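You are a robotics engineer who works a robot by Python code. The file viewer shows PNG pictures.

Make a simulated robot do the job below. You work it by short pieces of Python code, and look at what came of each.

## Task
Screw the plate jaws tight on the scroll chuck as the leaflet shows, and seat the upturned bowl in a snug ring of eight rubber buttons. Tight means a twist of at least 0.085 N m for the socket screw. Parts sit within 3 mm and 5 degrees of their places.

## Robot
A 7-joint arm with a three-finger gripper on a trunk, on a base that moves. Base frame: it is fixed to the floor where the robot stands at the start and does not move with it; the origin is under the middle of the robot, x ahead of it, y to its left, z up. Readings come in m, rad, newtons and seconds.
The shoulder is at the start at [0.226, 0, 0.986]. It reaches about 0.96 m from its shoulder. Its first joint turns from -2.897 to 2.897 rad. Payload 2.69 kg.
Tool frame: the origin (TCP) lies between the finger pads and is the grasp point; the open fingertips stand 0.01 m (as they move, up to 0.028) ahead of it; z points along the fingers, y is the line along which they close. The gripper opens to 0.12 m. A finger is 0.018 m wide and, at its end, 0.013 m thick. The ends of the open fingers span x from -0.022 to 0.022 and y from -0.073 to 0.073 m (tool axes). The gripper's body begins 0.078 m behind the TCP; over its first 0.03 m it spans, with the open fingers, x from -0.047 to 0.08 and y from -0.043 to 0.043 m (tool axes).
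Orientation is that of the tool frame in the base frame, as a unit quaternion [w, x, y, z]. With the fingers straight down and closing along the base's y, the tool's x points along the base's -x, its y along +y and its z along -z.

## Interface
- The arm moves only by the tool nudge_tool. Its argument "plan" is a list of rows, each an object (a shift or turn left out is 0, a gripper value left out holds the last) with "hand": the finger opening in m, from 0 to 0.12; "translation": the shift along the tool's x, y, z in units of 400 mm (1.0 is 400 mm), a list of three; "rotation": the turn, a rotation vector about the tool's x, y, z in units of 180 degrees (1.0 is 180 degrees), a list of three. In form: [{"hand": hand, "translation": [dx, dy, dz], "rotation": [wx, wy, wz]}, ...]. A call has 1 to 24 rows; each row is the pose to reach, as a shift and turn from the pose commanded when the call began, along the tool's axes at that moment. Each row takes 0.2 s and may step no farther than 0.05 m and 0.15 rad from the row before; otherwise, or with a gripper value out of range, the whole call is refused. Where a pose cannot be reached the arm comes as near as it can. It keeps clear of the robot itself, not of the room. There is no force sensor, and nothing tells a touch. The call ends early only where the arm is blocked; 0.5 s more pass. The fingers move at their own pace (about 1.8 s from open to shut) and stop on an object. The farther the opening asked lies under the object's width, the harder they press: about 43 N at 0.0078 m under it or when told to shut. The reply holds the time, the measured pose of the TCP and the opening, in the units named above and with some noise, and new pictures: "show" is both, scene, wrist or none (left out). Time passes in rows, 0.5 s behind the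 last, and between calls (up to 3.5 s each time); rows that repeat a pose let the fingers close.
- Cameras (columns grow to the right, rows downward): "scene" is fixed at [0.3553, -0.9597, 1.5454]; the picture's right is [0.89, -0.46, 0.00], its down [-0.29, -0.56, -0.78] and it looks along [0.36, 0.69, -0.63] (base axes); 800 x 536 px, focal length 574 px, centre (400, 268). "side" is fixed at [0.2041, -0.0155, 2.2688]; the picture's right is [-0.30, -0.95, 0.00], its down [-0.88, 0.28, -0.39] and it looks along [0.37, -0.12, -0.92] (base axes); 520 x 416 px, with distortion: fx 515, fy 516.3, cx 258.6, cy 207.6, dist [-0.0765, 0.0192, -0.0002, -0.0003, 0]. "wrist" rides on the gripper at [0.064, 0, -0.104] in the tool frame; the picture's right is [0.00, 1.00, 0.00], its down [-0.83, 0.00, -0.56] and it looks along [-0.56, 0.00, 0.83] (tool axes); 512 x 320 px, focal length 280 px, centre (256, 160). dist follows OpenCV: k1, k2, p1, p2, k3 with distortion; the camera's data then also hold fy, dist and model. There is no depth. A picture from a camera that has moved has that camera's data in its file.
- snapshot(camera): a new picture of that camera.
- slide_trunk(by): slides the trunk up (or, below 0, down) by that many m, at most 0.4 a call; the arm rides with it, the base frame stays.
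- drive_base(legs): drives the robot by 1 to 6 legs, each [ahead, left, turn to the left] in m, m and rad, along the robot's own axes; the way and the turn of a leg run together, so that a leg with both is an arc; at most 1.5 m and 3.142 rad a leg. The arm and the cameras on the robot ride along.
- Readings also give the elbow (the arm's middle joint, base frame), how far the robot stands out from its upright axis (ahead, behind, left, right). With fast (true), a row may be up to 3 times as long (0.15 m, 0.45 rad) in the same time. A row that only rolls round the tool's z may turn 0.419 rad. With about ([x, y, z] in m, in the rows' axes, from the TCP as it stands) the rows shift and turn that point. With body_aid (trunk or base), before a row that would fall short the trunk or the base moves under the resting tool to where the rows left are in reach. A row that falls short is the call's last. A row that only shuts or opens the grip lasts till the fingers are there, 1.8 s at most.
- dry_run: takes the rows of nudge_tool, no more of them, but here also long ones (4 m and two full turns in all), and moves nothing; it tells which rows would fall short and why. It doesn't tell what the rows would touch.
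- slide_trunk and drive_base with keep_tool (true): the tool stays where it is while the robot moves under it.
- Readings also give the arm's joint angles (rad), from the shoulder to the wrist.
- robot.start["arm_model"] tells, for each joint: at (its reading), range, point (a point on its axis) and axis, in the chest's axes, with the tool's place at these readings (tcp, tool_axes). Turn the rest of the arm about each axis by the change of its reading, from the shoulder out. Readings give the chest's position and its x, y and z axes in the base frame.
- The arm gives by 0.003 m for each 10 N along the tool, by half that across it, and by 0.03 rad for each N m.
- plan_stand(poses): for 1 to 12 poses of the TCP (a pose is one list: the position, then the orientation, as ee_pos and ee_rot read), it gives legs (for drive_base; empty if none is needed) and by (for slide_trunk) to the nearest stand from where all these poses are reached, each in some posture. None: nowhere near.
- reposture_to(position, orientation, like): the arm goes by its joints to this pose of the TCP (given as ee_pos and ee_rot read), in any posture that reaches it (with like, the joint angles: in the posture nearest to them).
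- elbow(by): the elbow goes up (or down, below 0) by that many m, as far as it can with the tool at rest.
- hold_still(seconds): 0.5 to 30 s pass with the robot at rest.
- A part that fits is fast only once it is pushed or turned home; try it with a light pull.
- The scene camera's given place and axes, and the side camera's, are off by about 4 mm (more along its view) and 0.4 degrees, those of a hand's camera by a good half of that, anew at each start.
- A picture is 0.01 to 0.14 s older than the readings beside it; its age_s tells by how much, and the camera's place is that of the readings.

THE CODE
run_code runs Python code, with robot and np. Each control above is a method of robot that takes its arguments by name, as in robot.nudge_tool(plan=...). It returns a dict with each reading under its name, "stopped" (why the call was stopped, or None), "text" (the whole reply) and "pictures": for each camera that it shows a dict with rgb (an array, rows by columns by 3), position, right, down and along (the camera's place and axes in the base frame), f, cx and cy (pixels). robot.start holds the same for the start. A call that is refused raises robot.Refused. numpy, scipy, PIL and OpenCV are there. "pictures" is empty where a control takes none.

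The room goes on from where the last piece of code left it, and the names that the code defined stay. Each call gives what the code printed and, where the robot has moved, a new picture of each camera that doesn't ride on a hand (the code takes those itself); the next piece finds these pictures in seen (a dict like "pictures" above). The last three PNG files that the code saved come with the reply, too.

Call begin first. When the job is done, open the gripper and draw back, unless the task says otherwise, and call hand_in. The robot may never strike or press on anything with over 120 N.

Request:
begin()

```text
The code runs in /workdir/runs/start0.
t: 0.0
ee_pos: [0.4658, -0.1749, 1.1446]
ee_rot: [0.0, 0.0, 1.0, -0.001]
gripper_width: 0.12
joint angles: [-0.592, 2.147, 0.792, 1.836, 0.721, 2.011, 1.452]
elbow: [0.4786, 0.1394, 1.2026]
trunk travel left (down, up): [-0.563, 0.051]
robot x, y, heading: [0.0019, -0.0017, 0.001]
stands out: [0.551, 0.306, 0.306, 0.306]
chest position: [0.1257, 0.0007, 0.9856]
chest axes: [[1.0, 0.0, 0.0], [0.0, 1.0, 0.0], [0.0, 0.0, 1.0]]
at 0 s; pictures: scene, side
```

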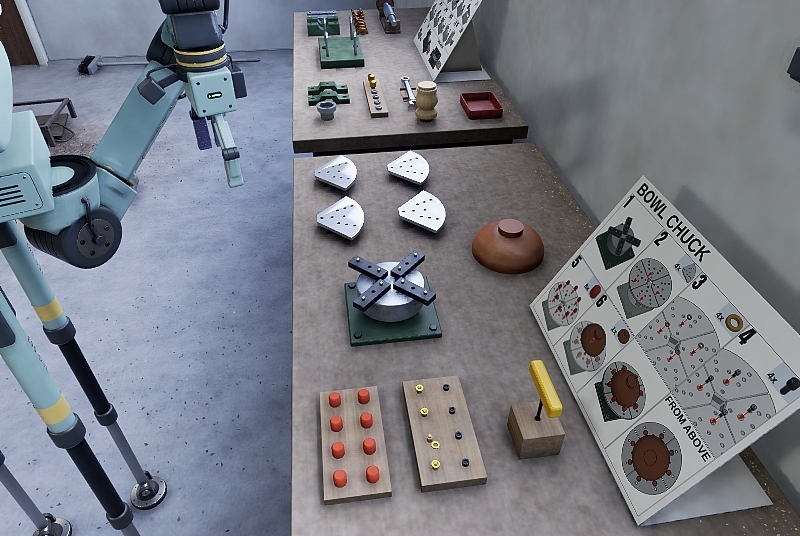

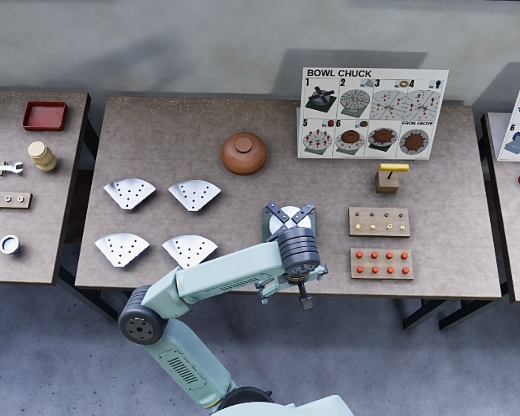

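```python
from PIL import Image
import cv2, json
print(robot.start.keys())
print(robot.start['arm_model'])
print(robot.start['text'])
P=robot.start['pictures']
for k,v in P.items(): print(k,{a:b for a,b in v.items() if a!='rgb'})
def save(img,name,box=None,s=1):
    im=Image.fromarray(img)
    if box: im=im.crop(box)
    if s!=1: im=im.resize((int(im.width*s),int(im.height*s)),Image.LANCZOS)
    im.save(name)
save(P['scene']['rgb'],'a.png',(520,165,800,536),3.5)
save(P['side']['rgb'],'b.png',(280,55,470,170),6)
r=robot.snapshot(camera='wrist')
save(r['pictures']['wrist']['rgb'],'c.png',None,2)
print({a:b for a,b in r['pictures']['wrist'].items() if a!='rgb'})
```

```text
dict_keys(['stopped', 'text', 't', 'ee_pos', 'ee_rot', 'gripper_width', 'joint angles', 'elbow', 'trunk travel left (down, up)', 'robot x, y, heading', 'stands out', 'chest position', 'chest axes', 'pictures', 'arm_model'])
{'at': [-0.59079, 2.14606, 0.79273, 1.83678, 0.72065, 2.00992, 1.45264], 'range': [[-2.86234, 2.86234], [-1.15192, 2.16421], [-2.56563, 2.56563], [0.03491, 2.56563], [-2.86234, 2.86234], [-2.00713, 2.00713], [-3.00197, 3.00197]], 'point': [[0.1, 0.0, 0.1], [0.1, 0.0, 0.0], [0.1753, 0.0505, 0.0588], [0.3537, 0.1399, 0.2166], [0.3659, 0.0448, 0.2896], [0.3398, -0.1752, 0.3937], [0.3398, -0.1752, 0.3237]], 'axis': [[0.0, 0.0, -1.0], [0.5571, -0.8305, 0.0], [0.6968, 0.4674, 0.5441], [0.7128, -0.3671, -0.5976], [-0.1064, -0.8988, 0.4252], [0.993, -0.1178, -0.0004], [-0.0004, 0.0, -1.0]], 'slides': [False, False, False, False, False, False, False], 'tcp': [0.3397, -0.1752, 0.1583], 'tool_axes': [[-1.0, -0.0001, 0.0004], [-0.0001, 1.0, 0.0], [-0.0004, 0.0, -1.0]]}
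t: 0.0
ee_pos: [0.4658, -0.1749, 1.1446]
ee_rot: [0.0, 0.0, 1.0, -0.001]
gripper_width: 0.12
joint angles: [-0.592, 2.147, 0.792, 1.836, 0.721, 2.011, 1.452]
elbow: [0.4786, 0.1394, 1.2026]
trunk travel left (down, up): [-0.563, 0.051]
robot x, y, heading: [0.0019, -0.0017, 0.001]
stands out: [0.551, 0.306, 0.306, 0.306]
chest position: [0.1257, 0.0007, 0.9856]
chest axes: [[1.0, 0.0, 0.0], [0.0, 1.0, 0.0], [0.0, 0.0, 1.0]]
scene {'position': array([ 0.3553, -0.9597,  1.5454]), 'right': array([ 0.8899, -0.4562,  0.    ]), 'down': array([-0.2861, -0.558 , -0.779 ]), 'along': array([ 0.3554,  0.6932, -0.6271]), 'f': 574.1, 'cx': 400.0, 'cy': 268.0, 'age_s': 0.036}
wrist {'position': array([ 0.4005, -0.1758,  1.2459]), 'right': array([-0.0066,  1.    , -0.0012]), 'down': array([0.8322, 0.0062, 0.5545]), 'along': array([ 0.5544,  0.0027, -0.8323]), 'f': 280.5, 'cx': 256.0, 'cy': 160.0, 'age_s': 0.03}
side {'position': array([ 0.2041, -0.0155,  2.2688]), 'right': array([-0.3001, -0.9539,  0.    ]), 'down': array([-0.8793,  0.2766, -0.3878]), 'along': array([ 0.37  , -0.1164, -0.9217]), 'f': 515.0, 'cx': 258.6, 'cy': 207.6, 'fy': 516.3, 'dist': array([-0.0765,  0.0192, -0.0002, -0.0003,  0.    ]), 'model': 'radial', 'age_s': 0.027}
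{'position': array([ 0.4005, -0.1758,  1.2459]), 'right': array([-0.0066,  1.    , -0.0012]), 'down': array([0.8322, 0.0062, 0.5545]), 'along': array([ 0.5544,  0.0027, -0.8323]), 'f': 280.5, 'cx': 256.0, 'cy': 160.0, 'age_s': 0.03}
at 0 s; pictures: a.png, b.png, c.png
```

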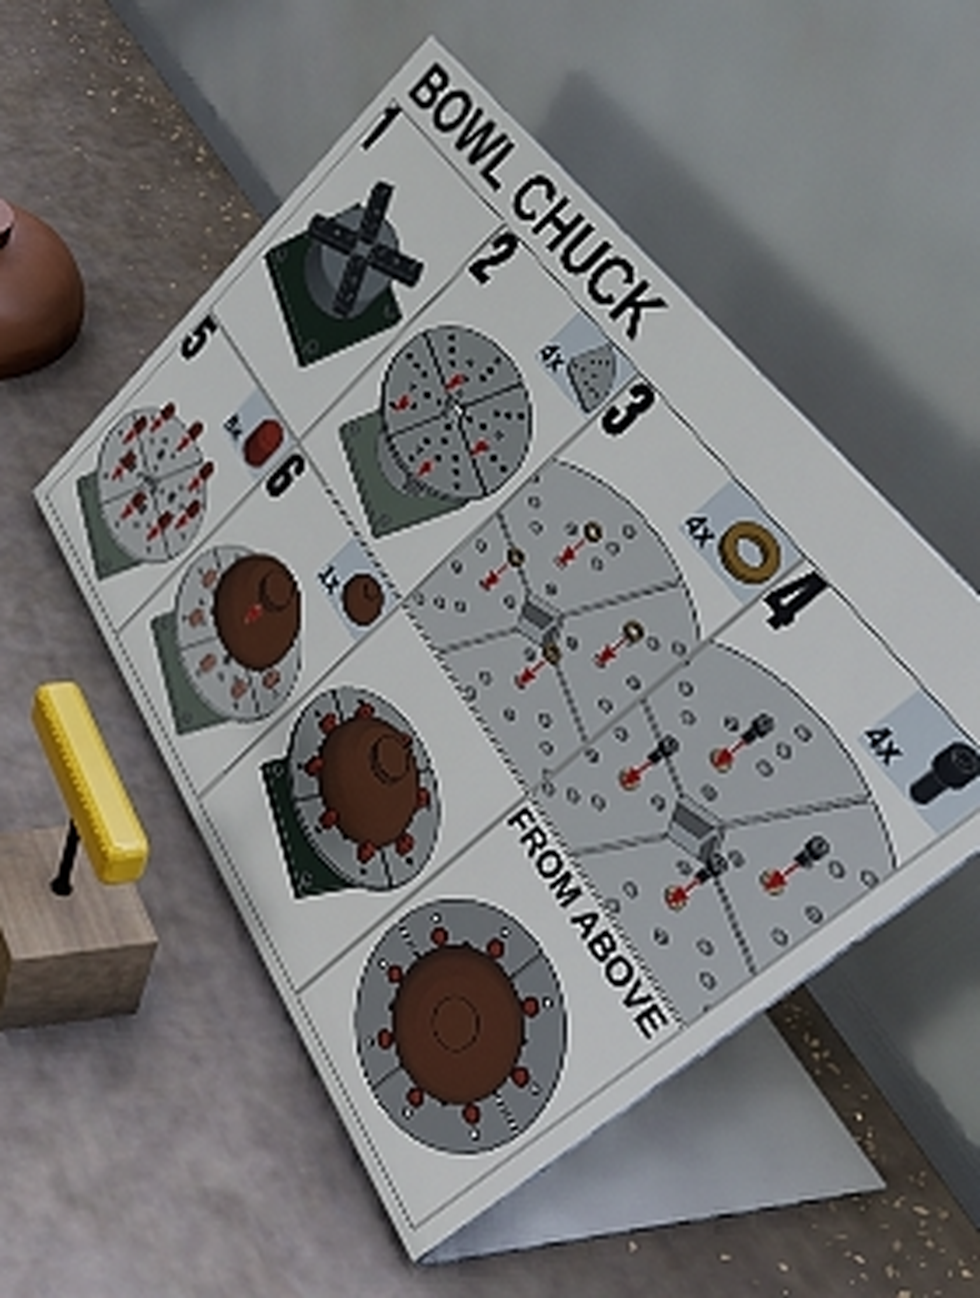

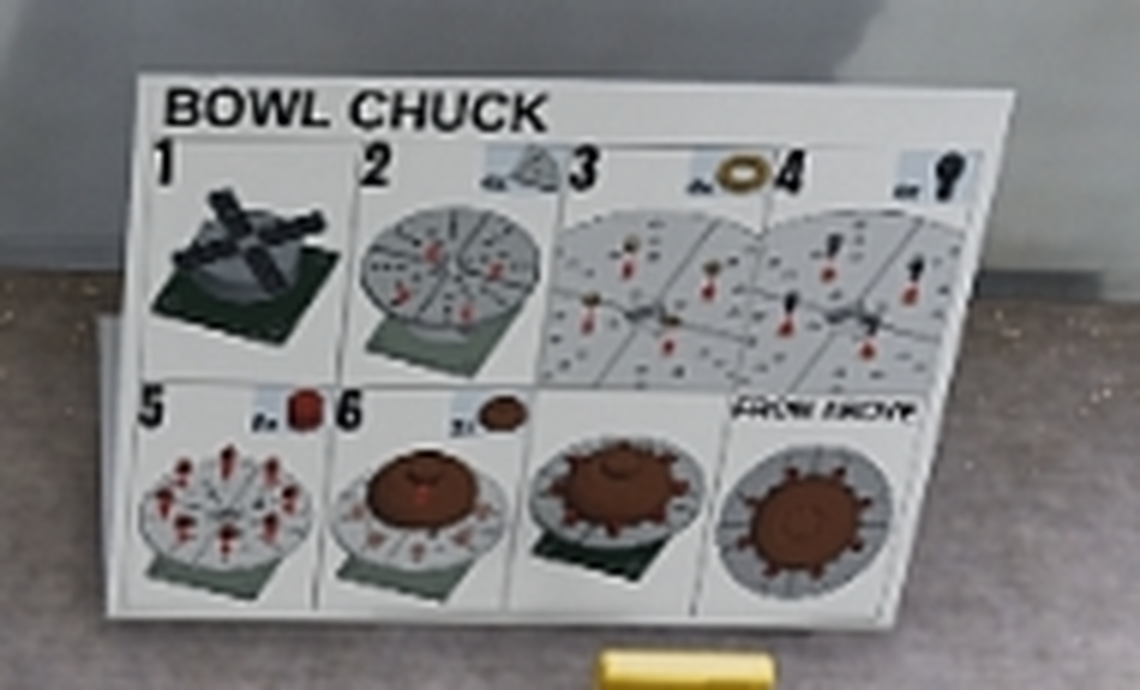

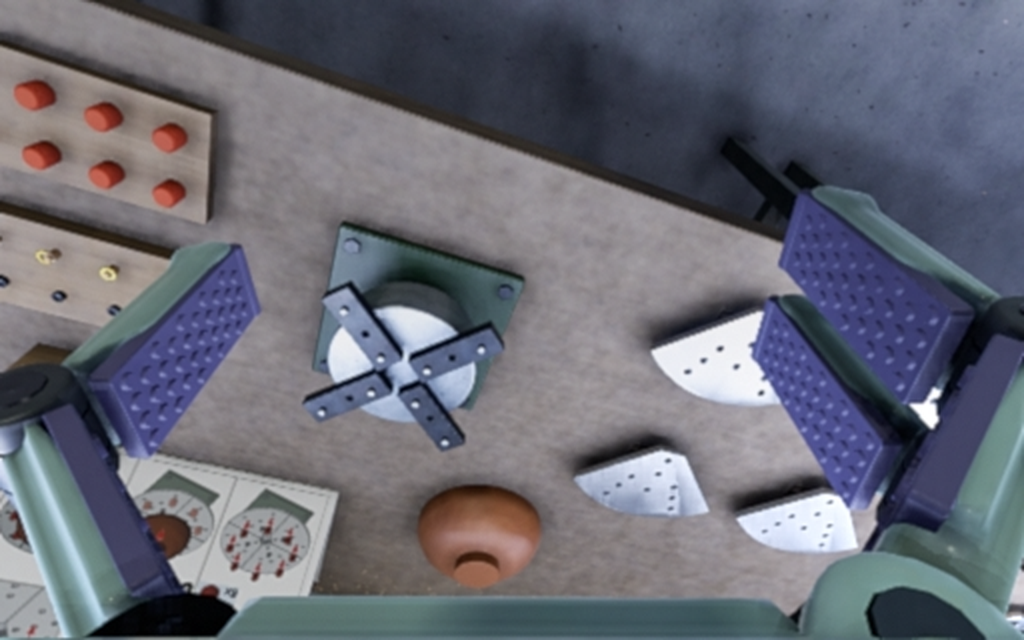

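```python
from scipy.spatial.transform import Rotation as Rot
from scipy.optimize import least_squares
np.set_printoptions(precision=4,suppress=True,linewidth=160)
def ray(c,u,v):
    fy=c.get('fy',c['f'])
    if 'dist' in c:
        K=np.array([[c['f'],0,c['cx']],[0,fy,c['cy']],[0,0,1]])
        x,y=cv2.undistortPoints(np.array([[[u,v]]],float),K,np.array(c['dist']))[0,0]
    else: x,y=(u-c['cx'])/c['f'],(v-c['cy'])/fy
    d=c['right']*x+c['down']*y+c['along']
    return np.array(c['position']),d/np.linalg.norm(d)
def proj(c,p):
    p=np.asarray(p,float); q=p-c['position']
    x=q@c['right']/(q@c['along']); y=q@c['down']/(q@c['along'])
    if 'dist' in c:
        k1,k2,p1,p2,k3=c['dist']; r2=x*x+y*y; s=1+k1*r2+k2*r2*r2
        x,y=x*s+2*p1*x*y+p2*(r2+2*x*x),y*s+p1*(r2+2*y*y)+2*p2*x*y
    return np.stack([c['f']*x+c['cx'],c.get('fy',c['f'])*y+c['cy']],-1)
def onz(c,u,v,z):
    o,d=ray(c,u,v); return o+d*(z-o[2])/d[2]
def tri(obs):
    A=np.zeros((3,3));b=np.zeros(3)
    for c,u,v in obs:
        o,d=ray(c,u,v); M=np.eye(3)-np.outer(d,d); A+=M;b+=M@o
    p=np.linalg.solve(A,b)
    return p,[np.round(proj(c,p)-[u,v],1) for c,u,v in obs]
S0,D0,W0=P['scene'],P['side'],r['pictures']['wrist']
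print('bowl top',tri([(S0,510,226),(D0,244,143),(W0,238,286)]))
print('key top',tri([(S0,546,386),(D0,394,167)]))
print('button',tri([(S0,334,396),(D0,360,269),(W0,85,70)]))
print('table corner',tri([(S0,533,142),(D0,107,96)]))
print('chuck',tri([(S0,392,279),(D0,290,224),(W0,199,186)]))
print('leaflet tl',tri([(S0,643,176),(D0,303,67.5)]))
print('leaflet bl',tri([(S0,530,305),(D0,298,158),(W0,169,246)]))
print('leaflet br',tri([(S0,639,525),(D0,429,160)]))
save(S0['rgb'],'a.png',(300,140,580,360),4)
save(S0['rgb'],'b.png',(300,350,580,520),4)
```

```text
bowl top (array([ 0.9831, -0.2126,  0.8831]), [array([-1.9,  2. ]), array([-0.2, -1. ]), array([-0. ,  1.2])])
key top (array([ 0.7505, -0.6025,  0.9369]), [array([-5.2,  2.6]), array([-0.1, -2.7])])
button (array([ 0.5145, -0.4168,  0.845 ]), [array([-3.7,  1.8]), array([-0.6, -2.7]), array([ 0.2, -1.2])])
table corner (array([1.34  , 0.1678, 0.8187]), [array([-2.1,  1.3]), array([ 0., -2.])])
chuck (array([ 0.6881, -0.2635,  0.8938]), [array([-4.2,  2.6]), array([ 0.5, -2.7]), array([1.7, 1. ])])
leaflet tl (array([ 1.0609, -0.4189,  1.0826]), [array([-4.1,  2.3]), array([ 0.4, -2.5])])
leaflet bl (array([ 0.9183, -0.3711,  0.8239]), [array([-4.2,  2.2]), array([-0.2, -2.7]), array([-0.2,  0.1])])
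leaflet br (array([ 0.7869, -0.7713,  0.8241]), [array([-6.5,  2.8]), array([-0. , -2.9])])
at 0 s; pictures: a.png, b.png
```

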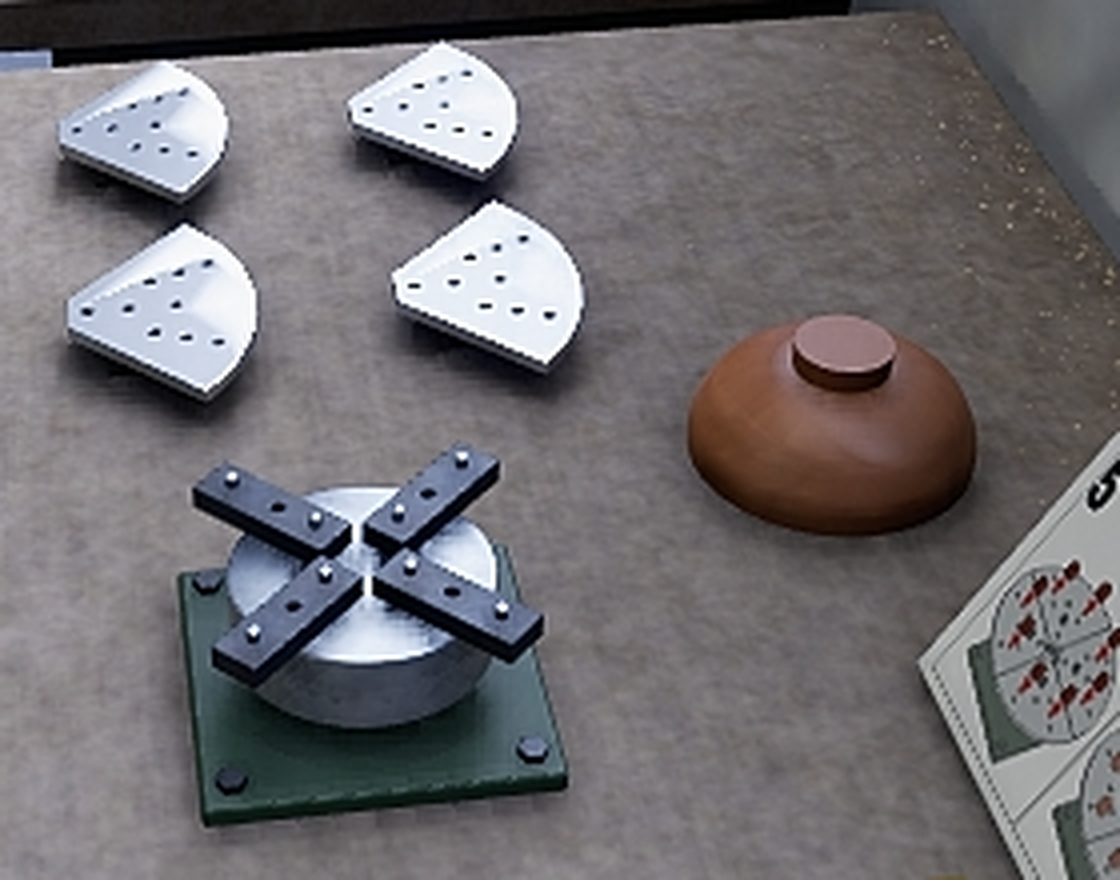

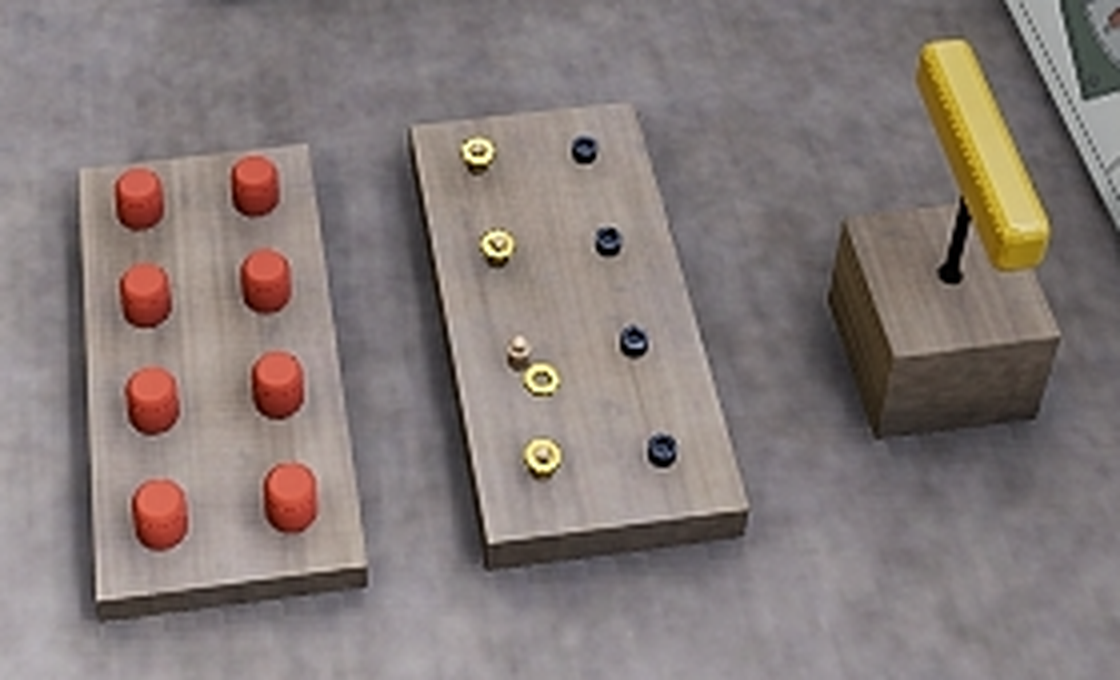

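```python
import time,datetime
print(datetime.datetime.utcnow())
def q2R(q): return Rot.from_quat([q[1],q[2],q[3],q[0]]).as_matrix()
def R2q(R):
    q=Rot.from_matrix(R).as_quat(); return [q[3],q[0],q[1],q[2]]
L=[]
for i in range(6):
    r=robot.snapshot(camera='wrist'); c=r['pictures']['wrist']
    R=q2R(r['ee_rot']); p=np.array(r['ee_pos'])
    print(r['t'],r['ee_pos'],r['ee_rot'],r['gripper_width'],R.T@(c['position']-p),R.T@c['along'],R.T@c['right'])
print(r['text'])
r=robot.hold_still(seconds=0.5);print(r['text'])
r=robot.hold_still(seconds=0.5);print(r['text'])
```

```text
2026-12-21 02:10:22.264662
Traceback (most recent call last):
  File "code3", line 10, in <module>
    R=q2R(r['ee_rot']); p=np.array(r['ee_pos'])
          ~^^^^^^^^^^
KeyError: 'ee_rot'
at 0 s; pictures: none, as the robot has not moved
```

```python
print(r.keys(), r['text'])
for i in range(6):
    r=robot.hold_still(seconds=0.5)
    c=robot.snapshot(camera='wrist')['pictures']['wrist']
    R=q2R(r['ee_rot']); p=np.array(r['ee_pos'])
    print(r['t'],r['ee_pos'],r['ee_rot'],r['gripper_width'],c['position'],c['along'],R.T@(c['position']-p),R.T@c['along'],R.T@c['right'])
print(r['text'])
```

```text
dict_keys(['stopped', 'text', 'taken', 'pictures']) taken
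0.5 [0.4658, -0.175, 1.1446] [0.0, 0.0, 1.0, -0.001] 0.12 [ 0.4004 -0.1758  1.2459] [ 0.5544  0.0024 -0.8323] [ 0.0654 -0.001  -0.1013] [-0.5544  0.0041  0.8323] [ 0.0063  1.     -0.0007]
1.0 [0.4658, -0.1749, 1.1446] [0.0, 0.0, 1.0, -0.001] 0.12 [ 0.4005 -0.1758  1.2459] [ 0.5544  0.0026 -0.8323] [ 0.0653 -0.0011 -0.1013] [-0.5544  0.0043  0.8323] [ 0.0066  1.     -0.0008]
1.5 [0.4658, -0.1749, 1.1446] [0.0, 0.0, 1.0, -0.001] 0.12 [ 0.4005 -0.1758  1.2459] [ 0.5544  0.0026 -0.8323] [ 0.0653 -0.0011 -0.1013] [-0.5544  0.0043  0.8323] [ 0.0066  1.     -0.0008]
2.0 [0.4658, -0.1749, 1.1446] [0.0, 0.0, 1.0, -0.001] 0.12 [ 0.4005 -0.1758  1.2459] [ 0.5544  0.0026 -0.8323] [ 0.0653 -0.0011 -0.1013] [-0.5544  0.0043  0.8323] [ 0.0066  1.     -0.0008]
2.5 [0.4658, -0.1749, 1.1446] [0.0, 0.0, 1.0, -0.001] 0.12 [ 0.4005 -0.1758  1.2459] [ 0.5544  0.0026 -0.8323] [ 0.0653 -0.0011 -0.1013] [-0.5544  0.0043  0.8323] [ 0.0066  1.     -0.0008]
3.1 [0.4658, -0.1749, 1.1446] [0.0, 0.0, 1.0, -0.001] 0.12 [ 0.4005 -0.1758  1.2459] [ 0.5544  0.0026 -0.8323] [ 0.0653 -0.0011 -0.1013] [-0.5544  0.0043  0.8323] [ 0.0066  1.     -0.0008]
t: 3.1
ee_pos: [0.4658, -0.1749, 1.1446]
ee_rot: [0.0, 0.0, 1.0, -0.001]
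gripper_width: 0.12
joint angles: [-0.592, 2.147, 0.792, 1.836, 0.721, 2.011, 1.452]
elbow: [0.4786, 0.1394, 1.2026]
trunk travel left (down, up): [-0.563, 0.051]
robot x, y, heading: [0.0019, -0.0017, 0.001]
stands out: [0.551, 0.306, 0.306, 0.306]
chest position: [0.1257, 0.0007, 0.9856]
chest axes: [[1.0, 0.0, 0.0], [0.0, 1.0, 0.0], [0.0, 0.0, 1.0]]
at 3 s; pictures: scene, side
```

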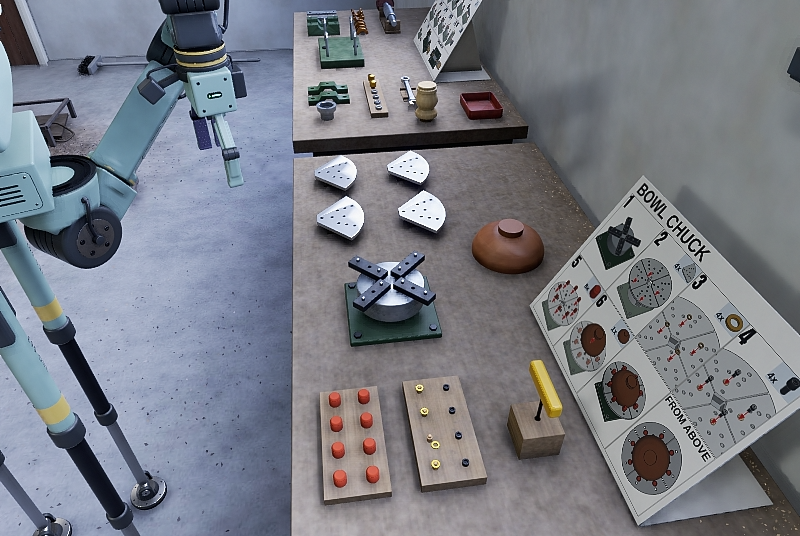

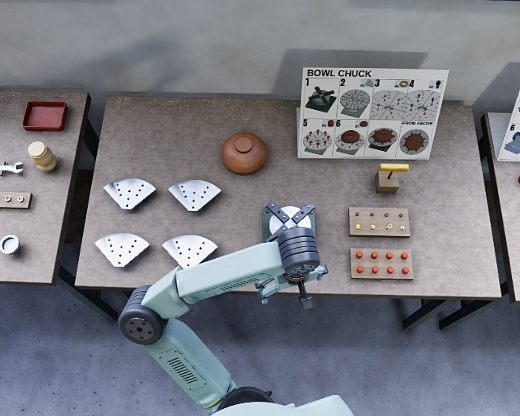

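```python
def Rz(a): return Rot.from_euler('z',a,degrees=True).as_matrix()
def Rd(yaw,tilt=0,roll=0):
    # fingers down, yaw about base z; tilt about the tool y; roll about tool x
    return Rz(yaw)@np.diag([-1.,1,-1])@Rot.from_euler('y',tilt,degrees=True).as_matrix()@Rot.from_euler('x',roll,degrees=True).as_matrix()
class St: pass
st=St(); st.r=r; st.p=np.array(r['ee_pos']); st.R=q2R(r['ee_rot']); st.hand=0.12
def meas(): return np.array(st.r['ee_pos']), q2R(st.r['ee_rot'])
def sync():
    st.p,st.R=meas()
def yawof(R): return np.degrees(np.arctan2(-R[0,1],R[1,1]))
def rows_for(poses):
    rows=[]
    for p,R,h in poses:
        d={'translation':list(map(float,st.R.T@(p-st.p)/0.4)),'rotation':list(map(float,Rot.from_matrix(st.R.T@R).as_rotvec()/np.pi))}
        if h is not None: d['hand']=float(h)
        rows.append(d)
    return rows
def run(poses,chunk=24,**kw):
    i=0
    while i<len(poses):
        n=min(chunk,len(poses)-i)
        while n>1 and max(Rot.from_matrix(st.R.T@q[1]).magnitude() for q in poses[i:i+n])>3.05: n-=1
        part=poses[i:i+n]
        r=robot.nudge_tool(plan=rows_for(part),**kw); st.r=r
        st.p,st.R=np.array(part[-1][0]),part[-1][1]
        for q in part:
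            if q[2] is not None: st.hand=q[2]
        if r['stopped']:
            print('STOPPED',r['stopped']); print(r['text']); sync(); return False
        i+=n
    return True
def interp(p0,R0,p1,R1,step=0.04,ang=0.13,hand=None):
    rv=Rot.from_matrix(R0.T@R1).as_rotvec()
    n=int(max(1,np.ceil(np.linalg.norm(p1-p0)/step),np.ceil(np.linalg.norm(rv)/ang)))
    return [(p0+(p1-p0)*k/n,R0@Rot.from_rotvec(rv*k/n).as_matrix(),hand) for k in range(1,n+1)]
def status():
    p,R=meas(); e=Rot.from_matrix(R@st.R.T).as_rotvec()
    print('t',st.r['t'],'p',p,'yaw %.2f'%yawof(R),'err mm',np.round((p-st.p)*1e3,1),'deg',np.round(np.degrees(e),2),'w',st.r['gripper_width'],'q',st.r['joint angles'])
def go(p=None,R=None,hand=None,step=0.04,ang=0.13,say=True,**kw):
    p=st.p if p is None else np.array(p,float); R=st.R if R is None else R
    ok=run(interp(st.p,st.R,p,R,step,ang,hand),**kw)
    if say: status()
    return ok
def dry(p,R):
    r=robot.dry_run(plan=rows_for([(np.array(p,float),R,None)])); return r['text']
def grip(w):
    r=robot.nudge_tool(plan=[{'hand':float(w)}]); st.r=r; st.hand=w; status()
VIEWS={}
def look(name=None,fn=None,s=2,box=None):
    c=robot.snapshot(camera='wrist')['pictures']['wrist']
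    c['tp'],c['tR']=meas(); c['w']=st.r['gripper_width']
    if name: VIEWS[name]=c
    if fn: save(c['rgb'],fn,box,s)
    return c
for p,y in [((0.67,-0.26,1.0),-18),((0.67,-0.26,0.9),-18),((0.5,-0.42,0.85),-18),((0.75,-0.6,0.93),-18),((0.98,-0.21,0.88),-18),((0.95,0.15,0.85),-18)]:
    print(p,y,dry(p,Rd(y)))
```

```text
(0.67, -0.26, 1.0) -18 every row is in reach
(0.67, -0.26, 0.9) -18 every row is in reach
(0.5, -0.42, 0.85) -18 every row is in reach
(0.75, -0.6, 0.93) -18 would fall short: row 1 (row 1: the arm is stretched; short by 0.118 m and 0.07 rad; no clear posture reaches the last pose from here; it does with the base 0.141 m ahead and -0.141 to the left; with body_aid the robot looks for a place from which the rows are in reach)
(0.98, -0.21, 0.88) -18 would fall short: row 1 (row 1: joint 7 at its end (1 is at the shoulder); short by 0.092 m and 0.052 rad; no clear posture reaches the last pose from here; it does with the base 0.2 m ahead and 0.0 to the left; it does with the tool turned by [-0.157, -0.506, 0.0] rad about the base axes; with body_aid the robot looks for a place from which the rows are in reach)
(0.95, 0.15, 0.85) -18 would fall short: row 1 (row 1: joint 7 at its end (1 is at the shoulder); short by 0.117 m and 0.07 rad; no clear posture reaches the last pose from here; it does with the base 0.1 m ahead and 0.0 to the left; it does with the tool turned by [0.244, -0.471, 0.0] rad about the base axes; with body_aid the robot looks for a place from which the rows are in reach)
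at 3 s; pictures: scene, side
```

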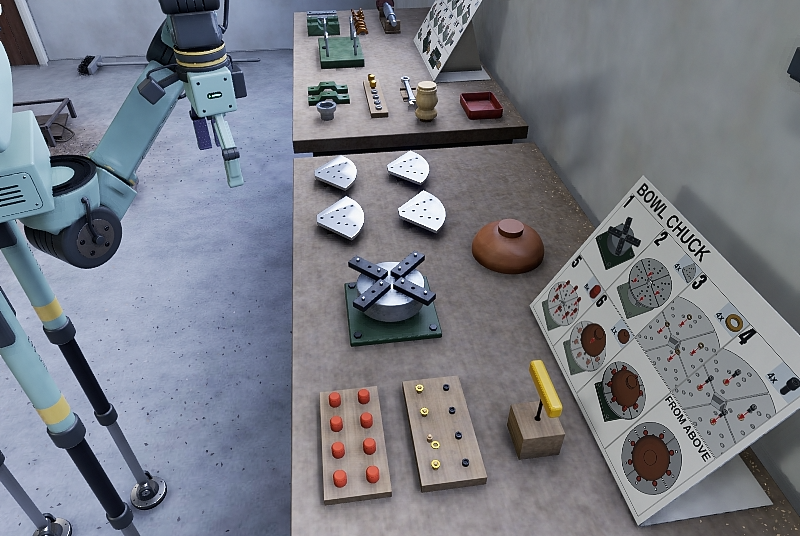

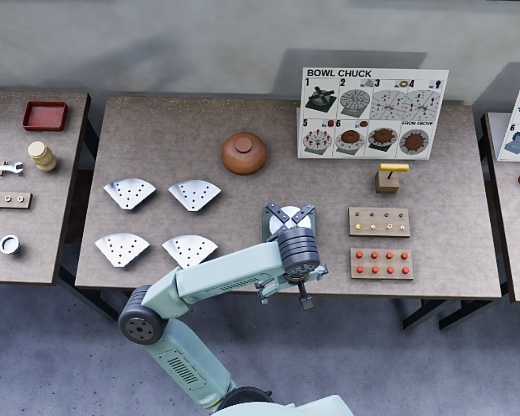

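```python
for uv in [(75,287),(500,297),(107,96),(470,102)]: print(onz(D0,*uv,0.82))
for uv in [(292,530),(293,158),(533,142)]: print(onz(S0,*uv,0.82))
for n,uv in dict(p1=(122,248),p2=(190,248),p3=(129,193),p4=(194,193)).items(): print(n,onz(D0,*uv,0.845))
for n,uv in dict(b1=(360,255),b8=(405,269),s1=(358,214),s4=(402,215),w1=(360,227),w4=(403,227)).items(): print(n,onz(D0,*uv,0.845))
AM=robot.start['arm_model']
q0=np.array(AM['at']); PT=np.array(AM['point']); AX=np.array(AM['axis']); RG=np.array(AM['range'])
def fk(q,allj=False):
    R=np.eye(3);t=np.zeros(3);js=[]
    for i in range(7):
        js.append(R@PT[i]+t)
        Ri=Rot.from_rotvec(AX[i]/np.linalg.norm(AX[i])*(q[i]-q0[i])).as_matrix()
        t=t+R@(PT[i]-Ri@PT[i]); R=R@Ri
    p=R@np.array(AM['tcp'])+t; Rt=R@np.array(AM['tool_axes']).T
    return (p,Rt,js) if allj else (p,Rt)
print(fk(np.zeros(7),True))
T=[((0.688,-0.26,0.9),-18),((0.47,-0.52,0.85),-18),((0.75,-0.6,0.93),-18),((0.98,-0.21,0.88),-18),((1.0,0.12,0.85),-18),((0.8,0.17,0.85),-18)]
print(robot.plan_stand(poses=[list(p)+R2q(Rd(y)) for p,y in T])['text'])
```

```text
[0.7078 0.3836 0.82  ]
[ 0.3085 -0.7813  0.82  ]
[1.3311 0.1693 0.82  ]
[ 0.9405 -1.0004  0.82  ]
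[ 0.3977 -0.5726  0.82  ]
[0.7263 0.384  0.82  ]
[1.3482 0.1694 0.82  ]
p1 [0.7735 0.2235 0.845 ]
p2 [0.7142 0.0332 0.845 ]
p3 [0.9402 0.1673 0.845 ]
p4 [ 0.8804 -0.0224  0.845 ]
b1 [ 0.5456 -0.4311  0.845 ]
b8 [ 0.4669 -0.5397  0.845 ]
s1 [ 0.6666 -0.4729  0.845 ]
s4 [ 0.6236 -0.5984  0.845 ]
w1 [ 0.6262 -0.4632  0.845 ]
w4 [ 0.5874 -0.5859  0.845 ]
(array([ 0.1   , -0.0001, -0.9554]), array([[-1.    , -0.0001,  0.0001],
       [-0.0001,  1.    , -0.    ],
       [-0.0001, -0.    , -1.    ]]), [array([0.1, 0. , 0.1]), array([0.1, 0. , 0. ]), array([ 0.1   , -0.    , -0.1081]), array([ 0.1353, -0.0001, -0.36  ]), array([ 0.1   , -0.0001, -0.4752]), array([ 0.1 , -0.  , -0.72]), array([ 0.1   , -0.0001, -0.79  ])])
legs: [[0.3, -0.075, 0.0]]
by: 0.0
at 3 s; pictures: scene, side
```

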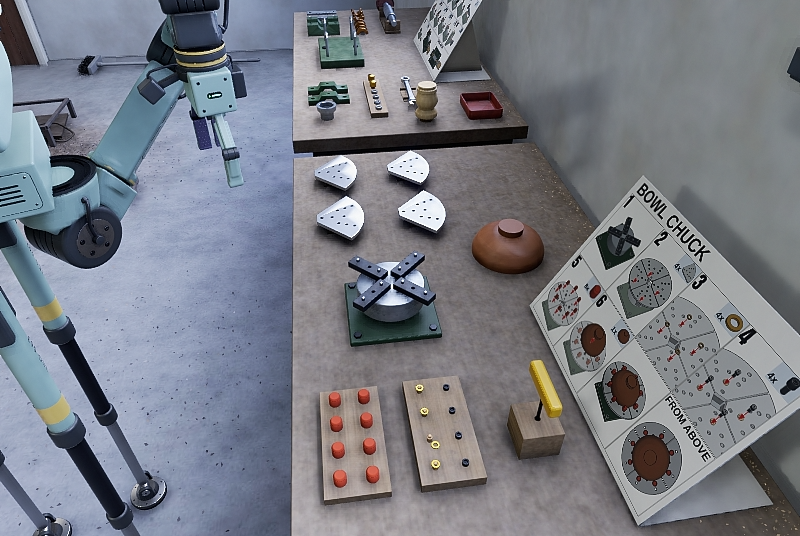

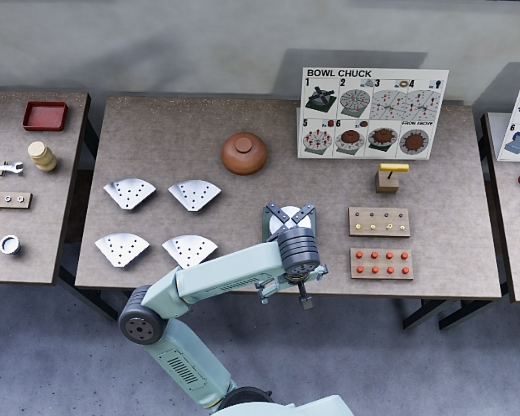

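```python
r=robot.drive_base(legs=[[0,0,-0.33],[0.15,0.04,0]]); st.r=r; print(r['text']); sync()
TA=-18.9
aa=Rz(TA)@[1,0,0]; ll=Rz(TA)@[0,1,0]
def tp(a,l,z): return aa*a+ll*l+np.array([0,0,z])
def pt(p): return np.array([p@aa,p@ll,p[2]])
for p in [tp(0.736,-0.026,0.9),tp(0.62,-0.36,0.85),tp(0.905,-0.327,0.93),tp(1.0,0.117,0.88),tp(0.84,0.463,0.85),tp(0.66,0.263,0.85)]:
    print(p,dry(p,Rd(TA)))
```

```text
t: 5.8
ee_pos: [0.5375, -0.3285, 1.1438]
ee_rot: [0.0, 0.166, 0.986, 0.0]
gripper_width: 0.12
joint angles: [-0.592, 2.147, 0.792, 1.836, 0.721, 2.011, 1.452]
elbow: [0.6538, -0.0342, 1.2017]
trunk travel left (down, up): [-0.563, 0.051]
robot x, y, heading: [0.1562, -0.0118, -0.333]
stands out: [0.551, 0.306, 0.306, 0.306]
chest position: [0.2754, -0.0523, 0.9858]
chest axes: [[0.9455, -0.3256, -0.0002], [0.3256, 0.9455, 0.0], [0.0002, 0.0, 1.0]]
[ 0.6879 -0.263   0.9   ] every row is in reach
[ 0.47   -0.5414  0.85  ] every row is in reach
[ 0.7503 -0.6025  0.93  ] every row is in reach
[ 0.984  -0.2132  0.88  ] every row is in reach
[0.9447 0.1659 0.85  ] would fall short: row 1 (row 1: joint 7 at its end (1 is at the shoulder); short by 0.098 m and 0.0 rad; another posture of the arm reaches the last pose; with body_aid the robot looks for a place from which the rows are in reach)
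[0.7096 0.035  0.85  ] every row is in reach
at 6 s; pictures: scene, side
```

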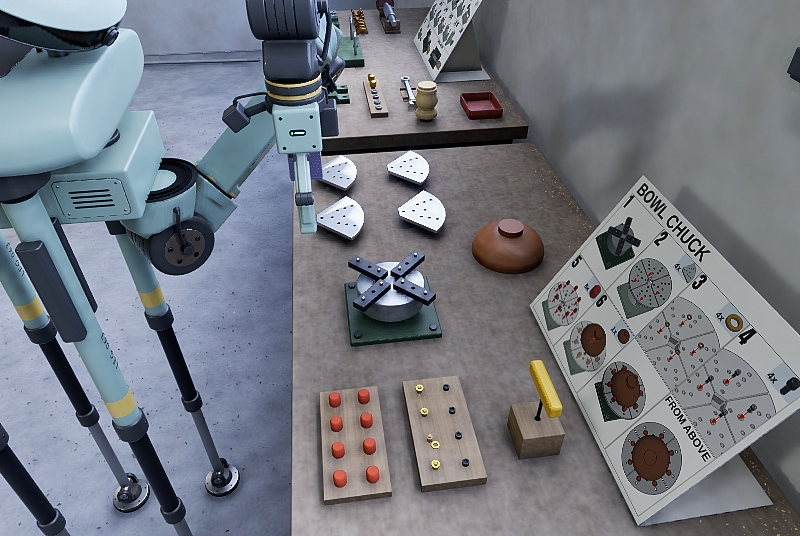

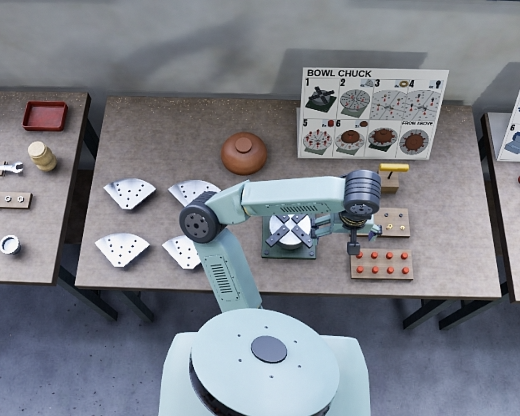

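```python
CH=np.array([0.688,-0.2635,0.893])
go(tp(0.736,-0.026,1.0),Rd(TA)); look('c1','a.png')
go(tp(0.736,-0.026,0.95),Rd(TA)); look('c2','b.png')
print(st.r['text'])
```

```text
t 7.6 p [ 0.6917 -0.2649  0.9974] yaw -19.11 err mm [ 3.8 -1.9 -2.6] deg [ 0.13  0.09 -0.21] w 0.12 q [-0.93, 1.901, 1.075, 2.018, 1.038, 1.84, 1.897]
t 8.6 p [ 0.6894 -0.2659  0.9482] yaw -19.11 err mm [ 1.5 -2.9 -1.8] deg [ 0.    0.   -0.21] w 0.12 q [-0.939, 1.838, 1.152, 2.107, 1.119, 1.777, 1.869]
t: 8.6
ee_pos: [0.6894, -0.2659, 0.9482]
ee_rot: [0.0, 0.166, 0.986, 0.0]
gripper_width: 0.12
joint angles: [-0.939, 1.838, 1.152, 2.107, 1.119, 1.777, 1.869]
elbow: [0.6696, 0.0832, 1.0936]
joints allow a turn about the tool's z of: [1.222, -5.061]
trunk travel left (down, up): [-0.563, 0.051]
robot x, y, heading: [0.1567, -0.0118, -0.333]
stands out: [0.635, 0.306, 0.322, 0.306]
chest position: [0.2745, -0.053, 0.9864]
chest axes: [[0.9455, -0.3256, 0.0001], [0.3256, 0.9455, 0.0], [-0.0001, 0.0, 1.0]]
at 9 s; pictures: scene, side, a.png, b.png
```

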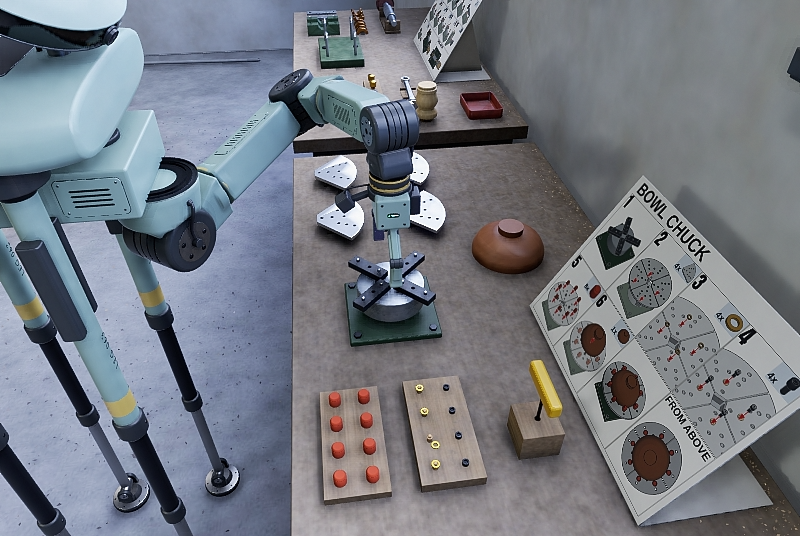

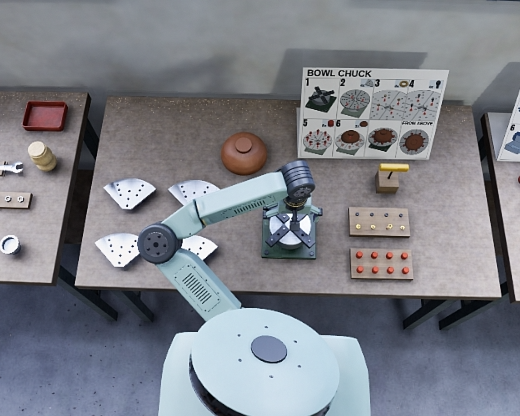

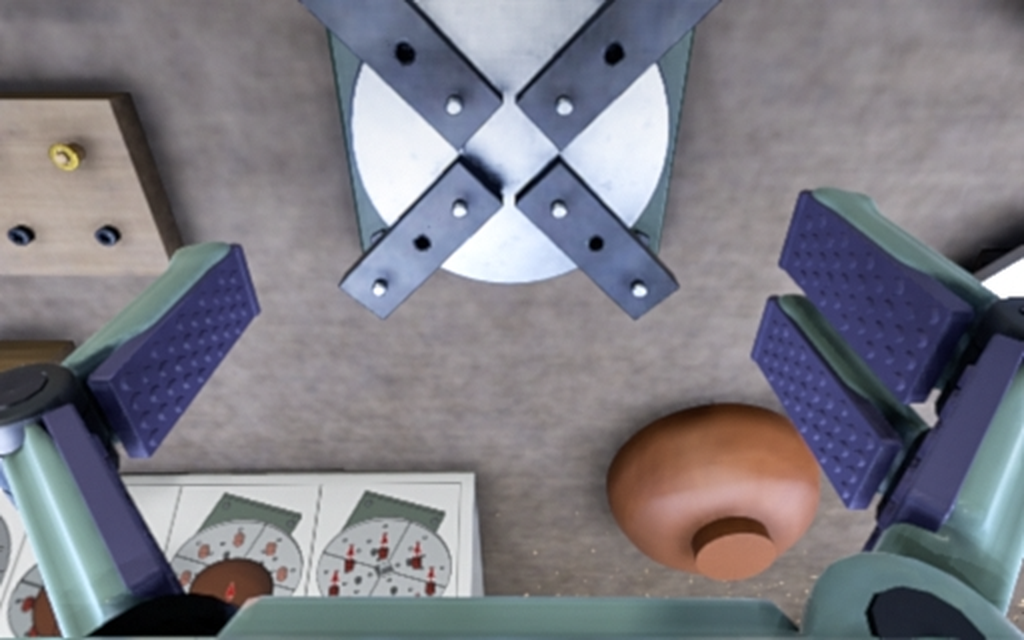

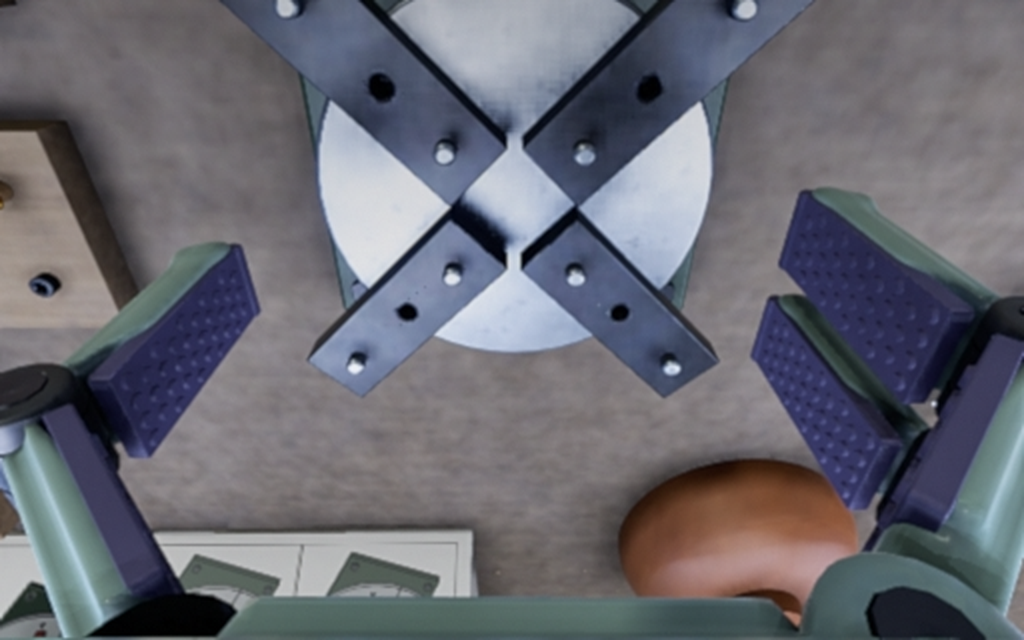

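```python
def wait(s=0.5,say=True):
    st.r=robot.hold_still(seconds=s)
    if say: status()
for i in range(3): wait()
p0=st.p.copy()
for d in [(0,0,0.01),(0,0,0),(0.01,0,0),(0,0,0),(0,0.01,0),(0,0,0),(0.001,0,0),(0.002,0,0),(0,0,0)]:
    go(p0+d); wait()
```

```text
t 9.1 p [ 0.6894 -0.2659  0.9485] yaw -19.11 err mm [ 1.5 -2.9 -1.5] deg [ 0.    0.   -0.21] w 0.12 q [-0.939, 1.838, 1.15, 2.107, 1.119, 1.777, 1.869]
t 9.6 p [ 0.6894 -0.2659  0.9485] yaw -19.11 err mm [ 1.5 -2.9 -1.5] deg [ 0.    0.   -0.21] w 0.12 q [-0.939, 1.838, 1.15, 2.107, 1.119, 1.777, 1.869]
t 10.1 p [ 0.6894 -0.2659  0.9485] yaw -19.11 err mm [ 1.5 -2.9 -1.5] deg [ 0.    0.   -0.21] w 0.12 q [-0.939, 1.838, 1.15, 2.107, 1.119, 1.777, 1.869]
t 10.6 p [ 0.6894 -0.2649  0.9595] yaw -19.11 err mm [ 1.5 -1.9 -0.5] deg [ 0.    0.   -0.21] w 0.12 q [-0.937, 1.852, 1.129, 2.091, 1.098, 1.791, 1.871]
t 11.1 p [ 0.6896 -0.2649  0.9592] yaw -19.11 err mm [ 1.7 -1.9 -0.8] deg [ 0.    0.   -0.21] w 0.12 q [-0.937, 1.85, 1.129, 2.091, 1.098, 1.791, 1.871]
t 11.7 p [ 0.6882 -0.2644  0.9491] yaw -19.11 err mm [ 0.3 -1.4 -0.9] deg [ 0.    0.   -0.21] w 0.12 q [-0.942, 1.838, 1.143, 2.108, 1.114, 1.78, 1.868]
t 12.2 p [ 0.6879 -0.2644  0.9493] yaw -19.11 err mm [ 0.  -1.4 -0.7] deg [ 0.    0.   -0.21] w 0.12 q [-0.942, 1.838, 1.143, 2.11, 1.114, 1.78, 1.868]
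t 13.0 p [ 0.6974 -0.2634  0.9483] yaw -19.11 err mm [-0.5 -0.4 -1.7] deg [ 0.13  0.09 -0.21] w 0.12 q [-0.949, 1.847, 1.159, 2.082, 1.119, 1.775, 1.904]
t 13.5 p [ 0.6973 -0.2634  0.9483] yaw -19.11 err mm [-0.6 -0.4 -1.7] deg [ 0.    0.   -0.21] w 0.12 q [-0.949, 1.847, 1.159, 2.082, 1.121, 1.775, 1.904]
t 14.0 p [ 0.6889 -0.2642  0.9479] yaw -19.11 err mm [ 1.  -1.2 -2.1] deg [-0.02 -0.11 -0.21] w 0.12 q [-0.953, 1.85, 1.148, 2.108, 1.108, 1.77, 1.878]
t 14.5 p [ 0.6891 -0.2644  0.9476] yaw -19.11 err mm [ 1.2 -1.4 -2.4] deg [ 0.    0.   -0.21] w 0.12 q [-0.951, 1.85, 1.148, 2.107, 1.108, 1.77, 1.878]
t 15.0 p [ 0.6887 -0.2534  0.9504] yaw -19.11 err mm [ 0.8 -0.4  0.4] deg [ 0.    0.   -0.21] w 0.12 q [-0.981, 1.841, 1.133, 2.124, 1.101, 1.778, 1.888]
t 15.5 p [ 0.6888 -0.2536  0.9505] yaw -19.11 err mm [ 0.9 -0.6  0.5] deg [ 0.    0.   -0.21] w 0.12 q [-0.981, 1.843, 1.133, 2.122, 1.101, 1.78, 1.888]
t 16.1 p [ 0.6892 -0.2637  0.9499] yaw -19.11 err mm [ 1.3 -0.7 -0.1] deg [ 0.13  0.09 -0.21] w 0.12 q [-0.948, 1.852, 1.147, 2.103, 1.105, 1.773, 1.876]
t 16.6 p [ 0.6892 -0.2634  0.9499] yaw -19.11 err mm [ 1.3 -0.4 -0.1] deg [ 0.    0.   -0.21] w 0.12 q [-0.949, 1.852, 1.145, 2.105, 1.105, 1.773, 1.876]
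t 17.2 p [ 0.6886 -0.2629  0.9505] yaw -19.11 err mm [-0.3  0.1  0.5] deg [ 0.    0.   -0.21] w 0.12 q [-0.951, 1.85, 1.145, 2.105, 1.105, 1.773, 1.878]
t 17.7 p [ 0.6886 -0.2629  0.9505] yaw -19.11 err mm [-0.3  0.1  0.5] deg [ 0.    0.   -0.21] w 0.12 q [-0.951, 1.85, 1.145, 2.105, 1.105, 1.775, 1.878]
t 18.2 p [ 0.6893 -0.263   0.95  ] yaw -19.11 err mm [-0.6  0.   0. ] deg [ 0.    0.   -0.21] w 0.12 q [-0.949, 1.848, 1.148, 2.103, 1.108, 1.773, 1.88]
t 18.7 p [ 0.6892 -0.263   0.9501] yaw -19.11 err mm [-0.7  0.   0.1] deg [ 0.    0.   -0.21] w 0.12 q [-0.949, 1.848, 1.148, 2.103, 1.108, 1.773, 1.88]
t 19.2 p [ 0.6884 -0.263   0.95  ] yaw -19.11 err mm [0.5 0.  0. ] deg [ 0.    0.   -0.21] w 0.12 q [-0.949, 1.85, 1.147, 2.107, 1.107, 1.772, 1.876]
t 19.7 p [ 0.6884 -0.2629  0.95  ] yaw -19.11 err mm [0.5 0.1 0. ] deg [ 0.    0.   -0.21] w 0.12 q [-0.949, 1.85, 1.147, 2.107, 1.107, 1.772, 1.876]
at 20 s; pictures: scene, side
```

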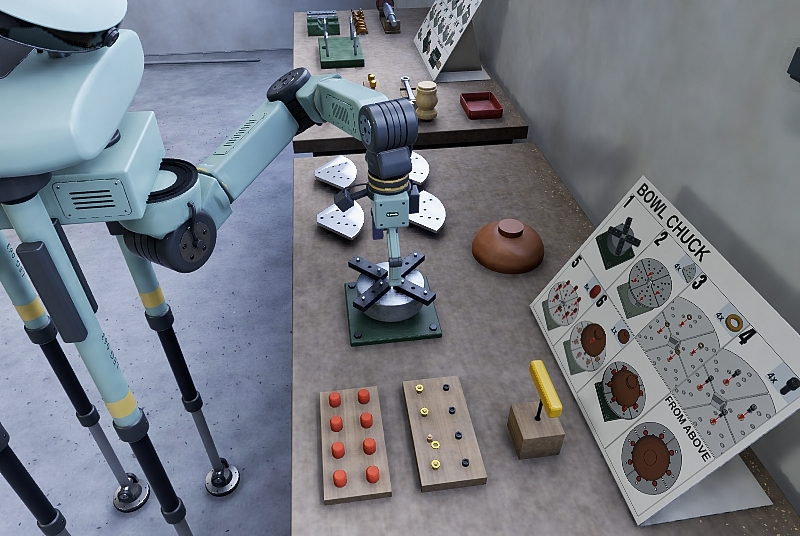

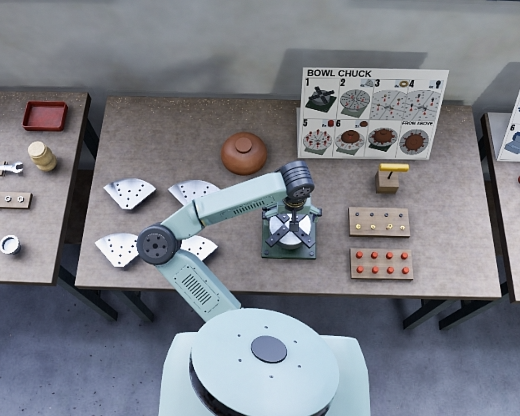

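```python
def settle(n=3,say=True):
    run([(st.p,st.R,None)]*n)
    if say: status()
for d in [(0.03,0,0.03),(0,0,0),(0,0.04,0),(0,0,0)]:
    go(p0+d)
    for i in range(3): settle(3)
    print()
```

```text
t 20.6 p [ 0.7178 -0.2622  0.9787] yaw -19.00 err mm [-0.1  0.8 -1.3] deg [ 0.04  0.23 -0.1 ] w 0.12 q [-0.929, 1.873, 1.127, 1.979, 1.1, 1.831, 1.96]
t 21.3 p [ 0.7179 -0.262   0.9788] yaw -19.00 err mm [ 0.   1.  -1.2] deg [ 0.   0.  -0.1] w 0.12 q [-0.93, 1.874, 1.127, 1.981, 1.101, 1.831, 1.958]
t 22.0 p [ 0.7179 -0.262   0.9788] yaw -19.00 err mm [ 0.   1.  -1.2] deg [ 0.   0.  -0.1] w 0.12 q [-0.93, 1.874, 1.127, 1.981, 1.101, 1.831, 1.958]
t 22.7 p [ 0.7179 -0.262   0.9788] yaw -19.00 err mm [ 0.   1.  -1.2] deg [ 0.   0.  -0.1] w 0.12 q [-0.93, 1.874, 1.127, 1.981, 1.101, 1.831, 1.958]

t 23.6 p [ 0.6866 -0.2605  0.9478] yaw -18.89 err mm [-1.3  2.5 -2.2] deg [-0.04 -0.23  0.01] w 0.12 q [-0.955, 1.841, 1.141, 2.117, 1.11, 1.775, 1.869]
t 24.2 p [ 0.6867 -0.2607  0.9478] yaw -19.11 err mm [-1.2  2.3 -2.2] deg [ 0.11 -0.02 -0.21] w 0.12 q [-0.953, 1.841, 1.143, 2.115, 1.108, 1.775, 1.871]
t 24.9 p [ 0.6867 -0.2607  0.9479] yaw -19.11 err mm [-1.2  2.3 -2.1] deg [ 0.11 -0.02 -0.21] w 0.12 q [-0.953, 1.841, 1.143, 2.115, 1.108, 1.775, 1.871]
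t 25.6 p [ 0.6867 -0.2607  0.9479] yaw -19.11 err mm [-1.2  2.3 -2.1] deg [ 0.11 -0.02 -0.21] w 0.12 q [-0.953, 1.841, 1.143, 2.115, 1.108, 1.775, 1.871]

t 26.5 p [ 0.6893 -0.2256  0.9507] yaw -19.11 err mm [ 1.4 -2.6  0.7] deg [ 0.02  0.11 -0.21] w 0.12 q [-1.087, 1.862, 1.129, 2.162, 1.075, 1.749, 1.957]
t 27.1 p [ 0.6892 -0.2257  0.951 ] yaw -19.00 err mm [ 1.3 -2.7  1. ] deg [ 0.   0.  -0.1] w 0.12 q [-1.086, 1.864, 1.129, 2.161, 1.075, 1.751, 1.955]
t 27.8 p [ 0.6892 -0.2257  0.951 ] yaw -19.00 err mm [ 1.3 -2.7  1. ] deg [ 0.   0.  -0.1] w 0.12 q [-1.086, 1.864, 1.129, 2.161, 1.075, 1.751, 1.955]
t 28.5 p [ 0.6892 -0.2257  0.951 ] yaw -19.00 err mm [ 1.3 -2.7  1. ] deg [ 0.   0.  -0.1] w 0.12 q [-1.086, 1.864, 1.129, 2.161, 1.075, 1.751, 1.955]

t 29.3 p [ 0.6893 -0.2646  0.95  ] yaw -19.00 err mm [ 1.4 -1.6  0. ] deg [ 0.24  0.08 -0.1 ] w 0.12 q [-0.97, 1.908, 1.18, 2.107, 1.077, 1.714, 1.902]
t 30.0 p [ 0.6893 -0.2643  0.9499] yaw -18.89 err mm [ 1.4 -1.3 -0.1] deg [0.   0.   0.01] w 0.12 q [-0.972, 1.906, 1.178, 2.108, 1.079, 1.712, 1.902]
t 30.7 p [ 0.6893 -0.2643  0.9499] yaw -18.89 err mm [ 1.4 -1.3 -0.1] deg [0.   0.   0.01] w 0.12 q [-0.972, 1.906, 1.178, 2.108, 1.079, 1.712, 1.902]
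t 31.4 p [ 0.6893 -0.2643  0.9499] yaw -18.89 err mm [ 1.4 -1.3 -0.1] deg [0.   0.   0.01] w 0.12 q [-0.972, 1.906, 1.178, 2.108, 1.079, 1.712, 1.902]
at 31 s; pictures: scene, side
```

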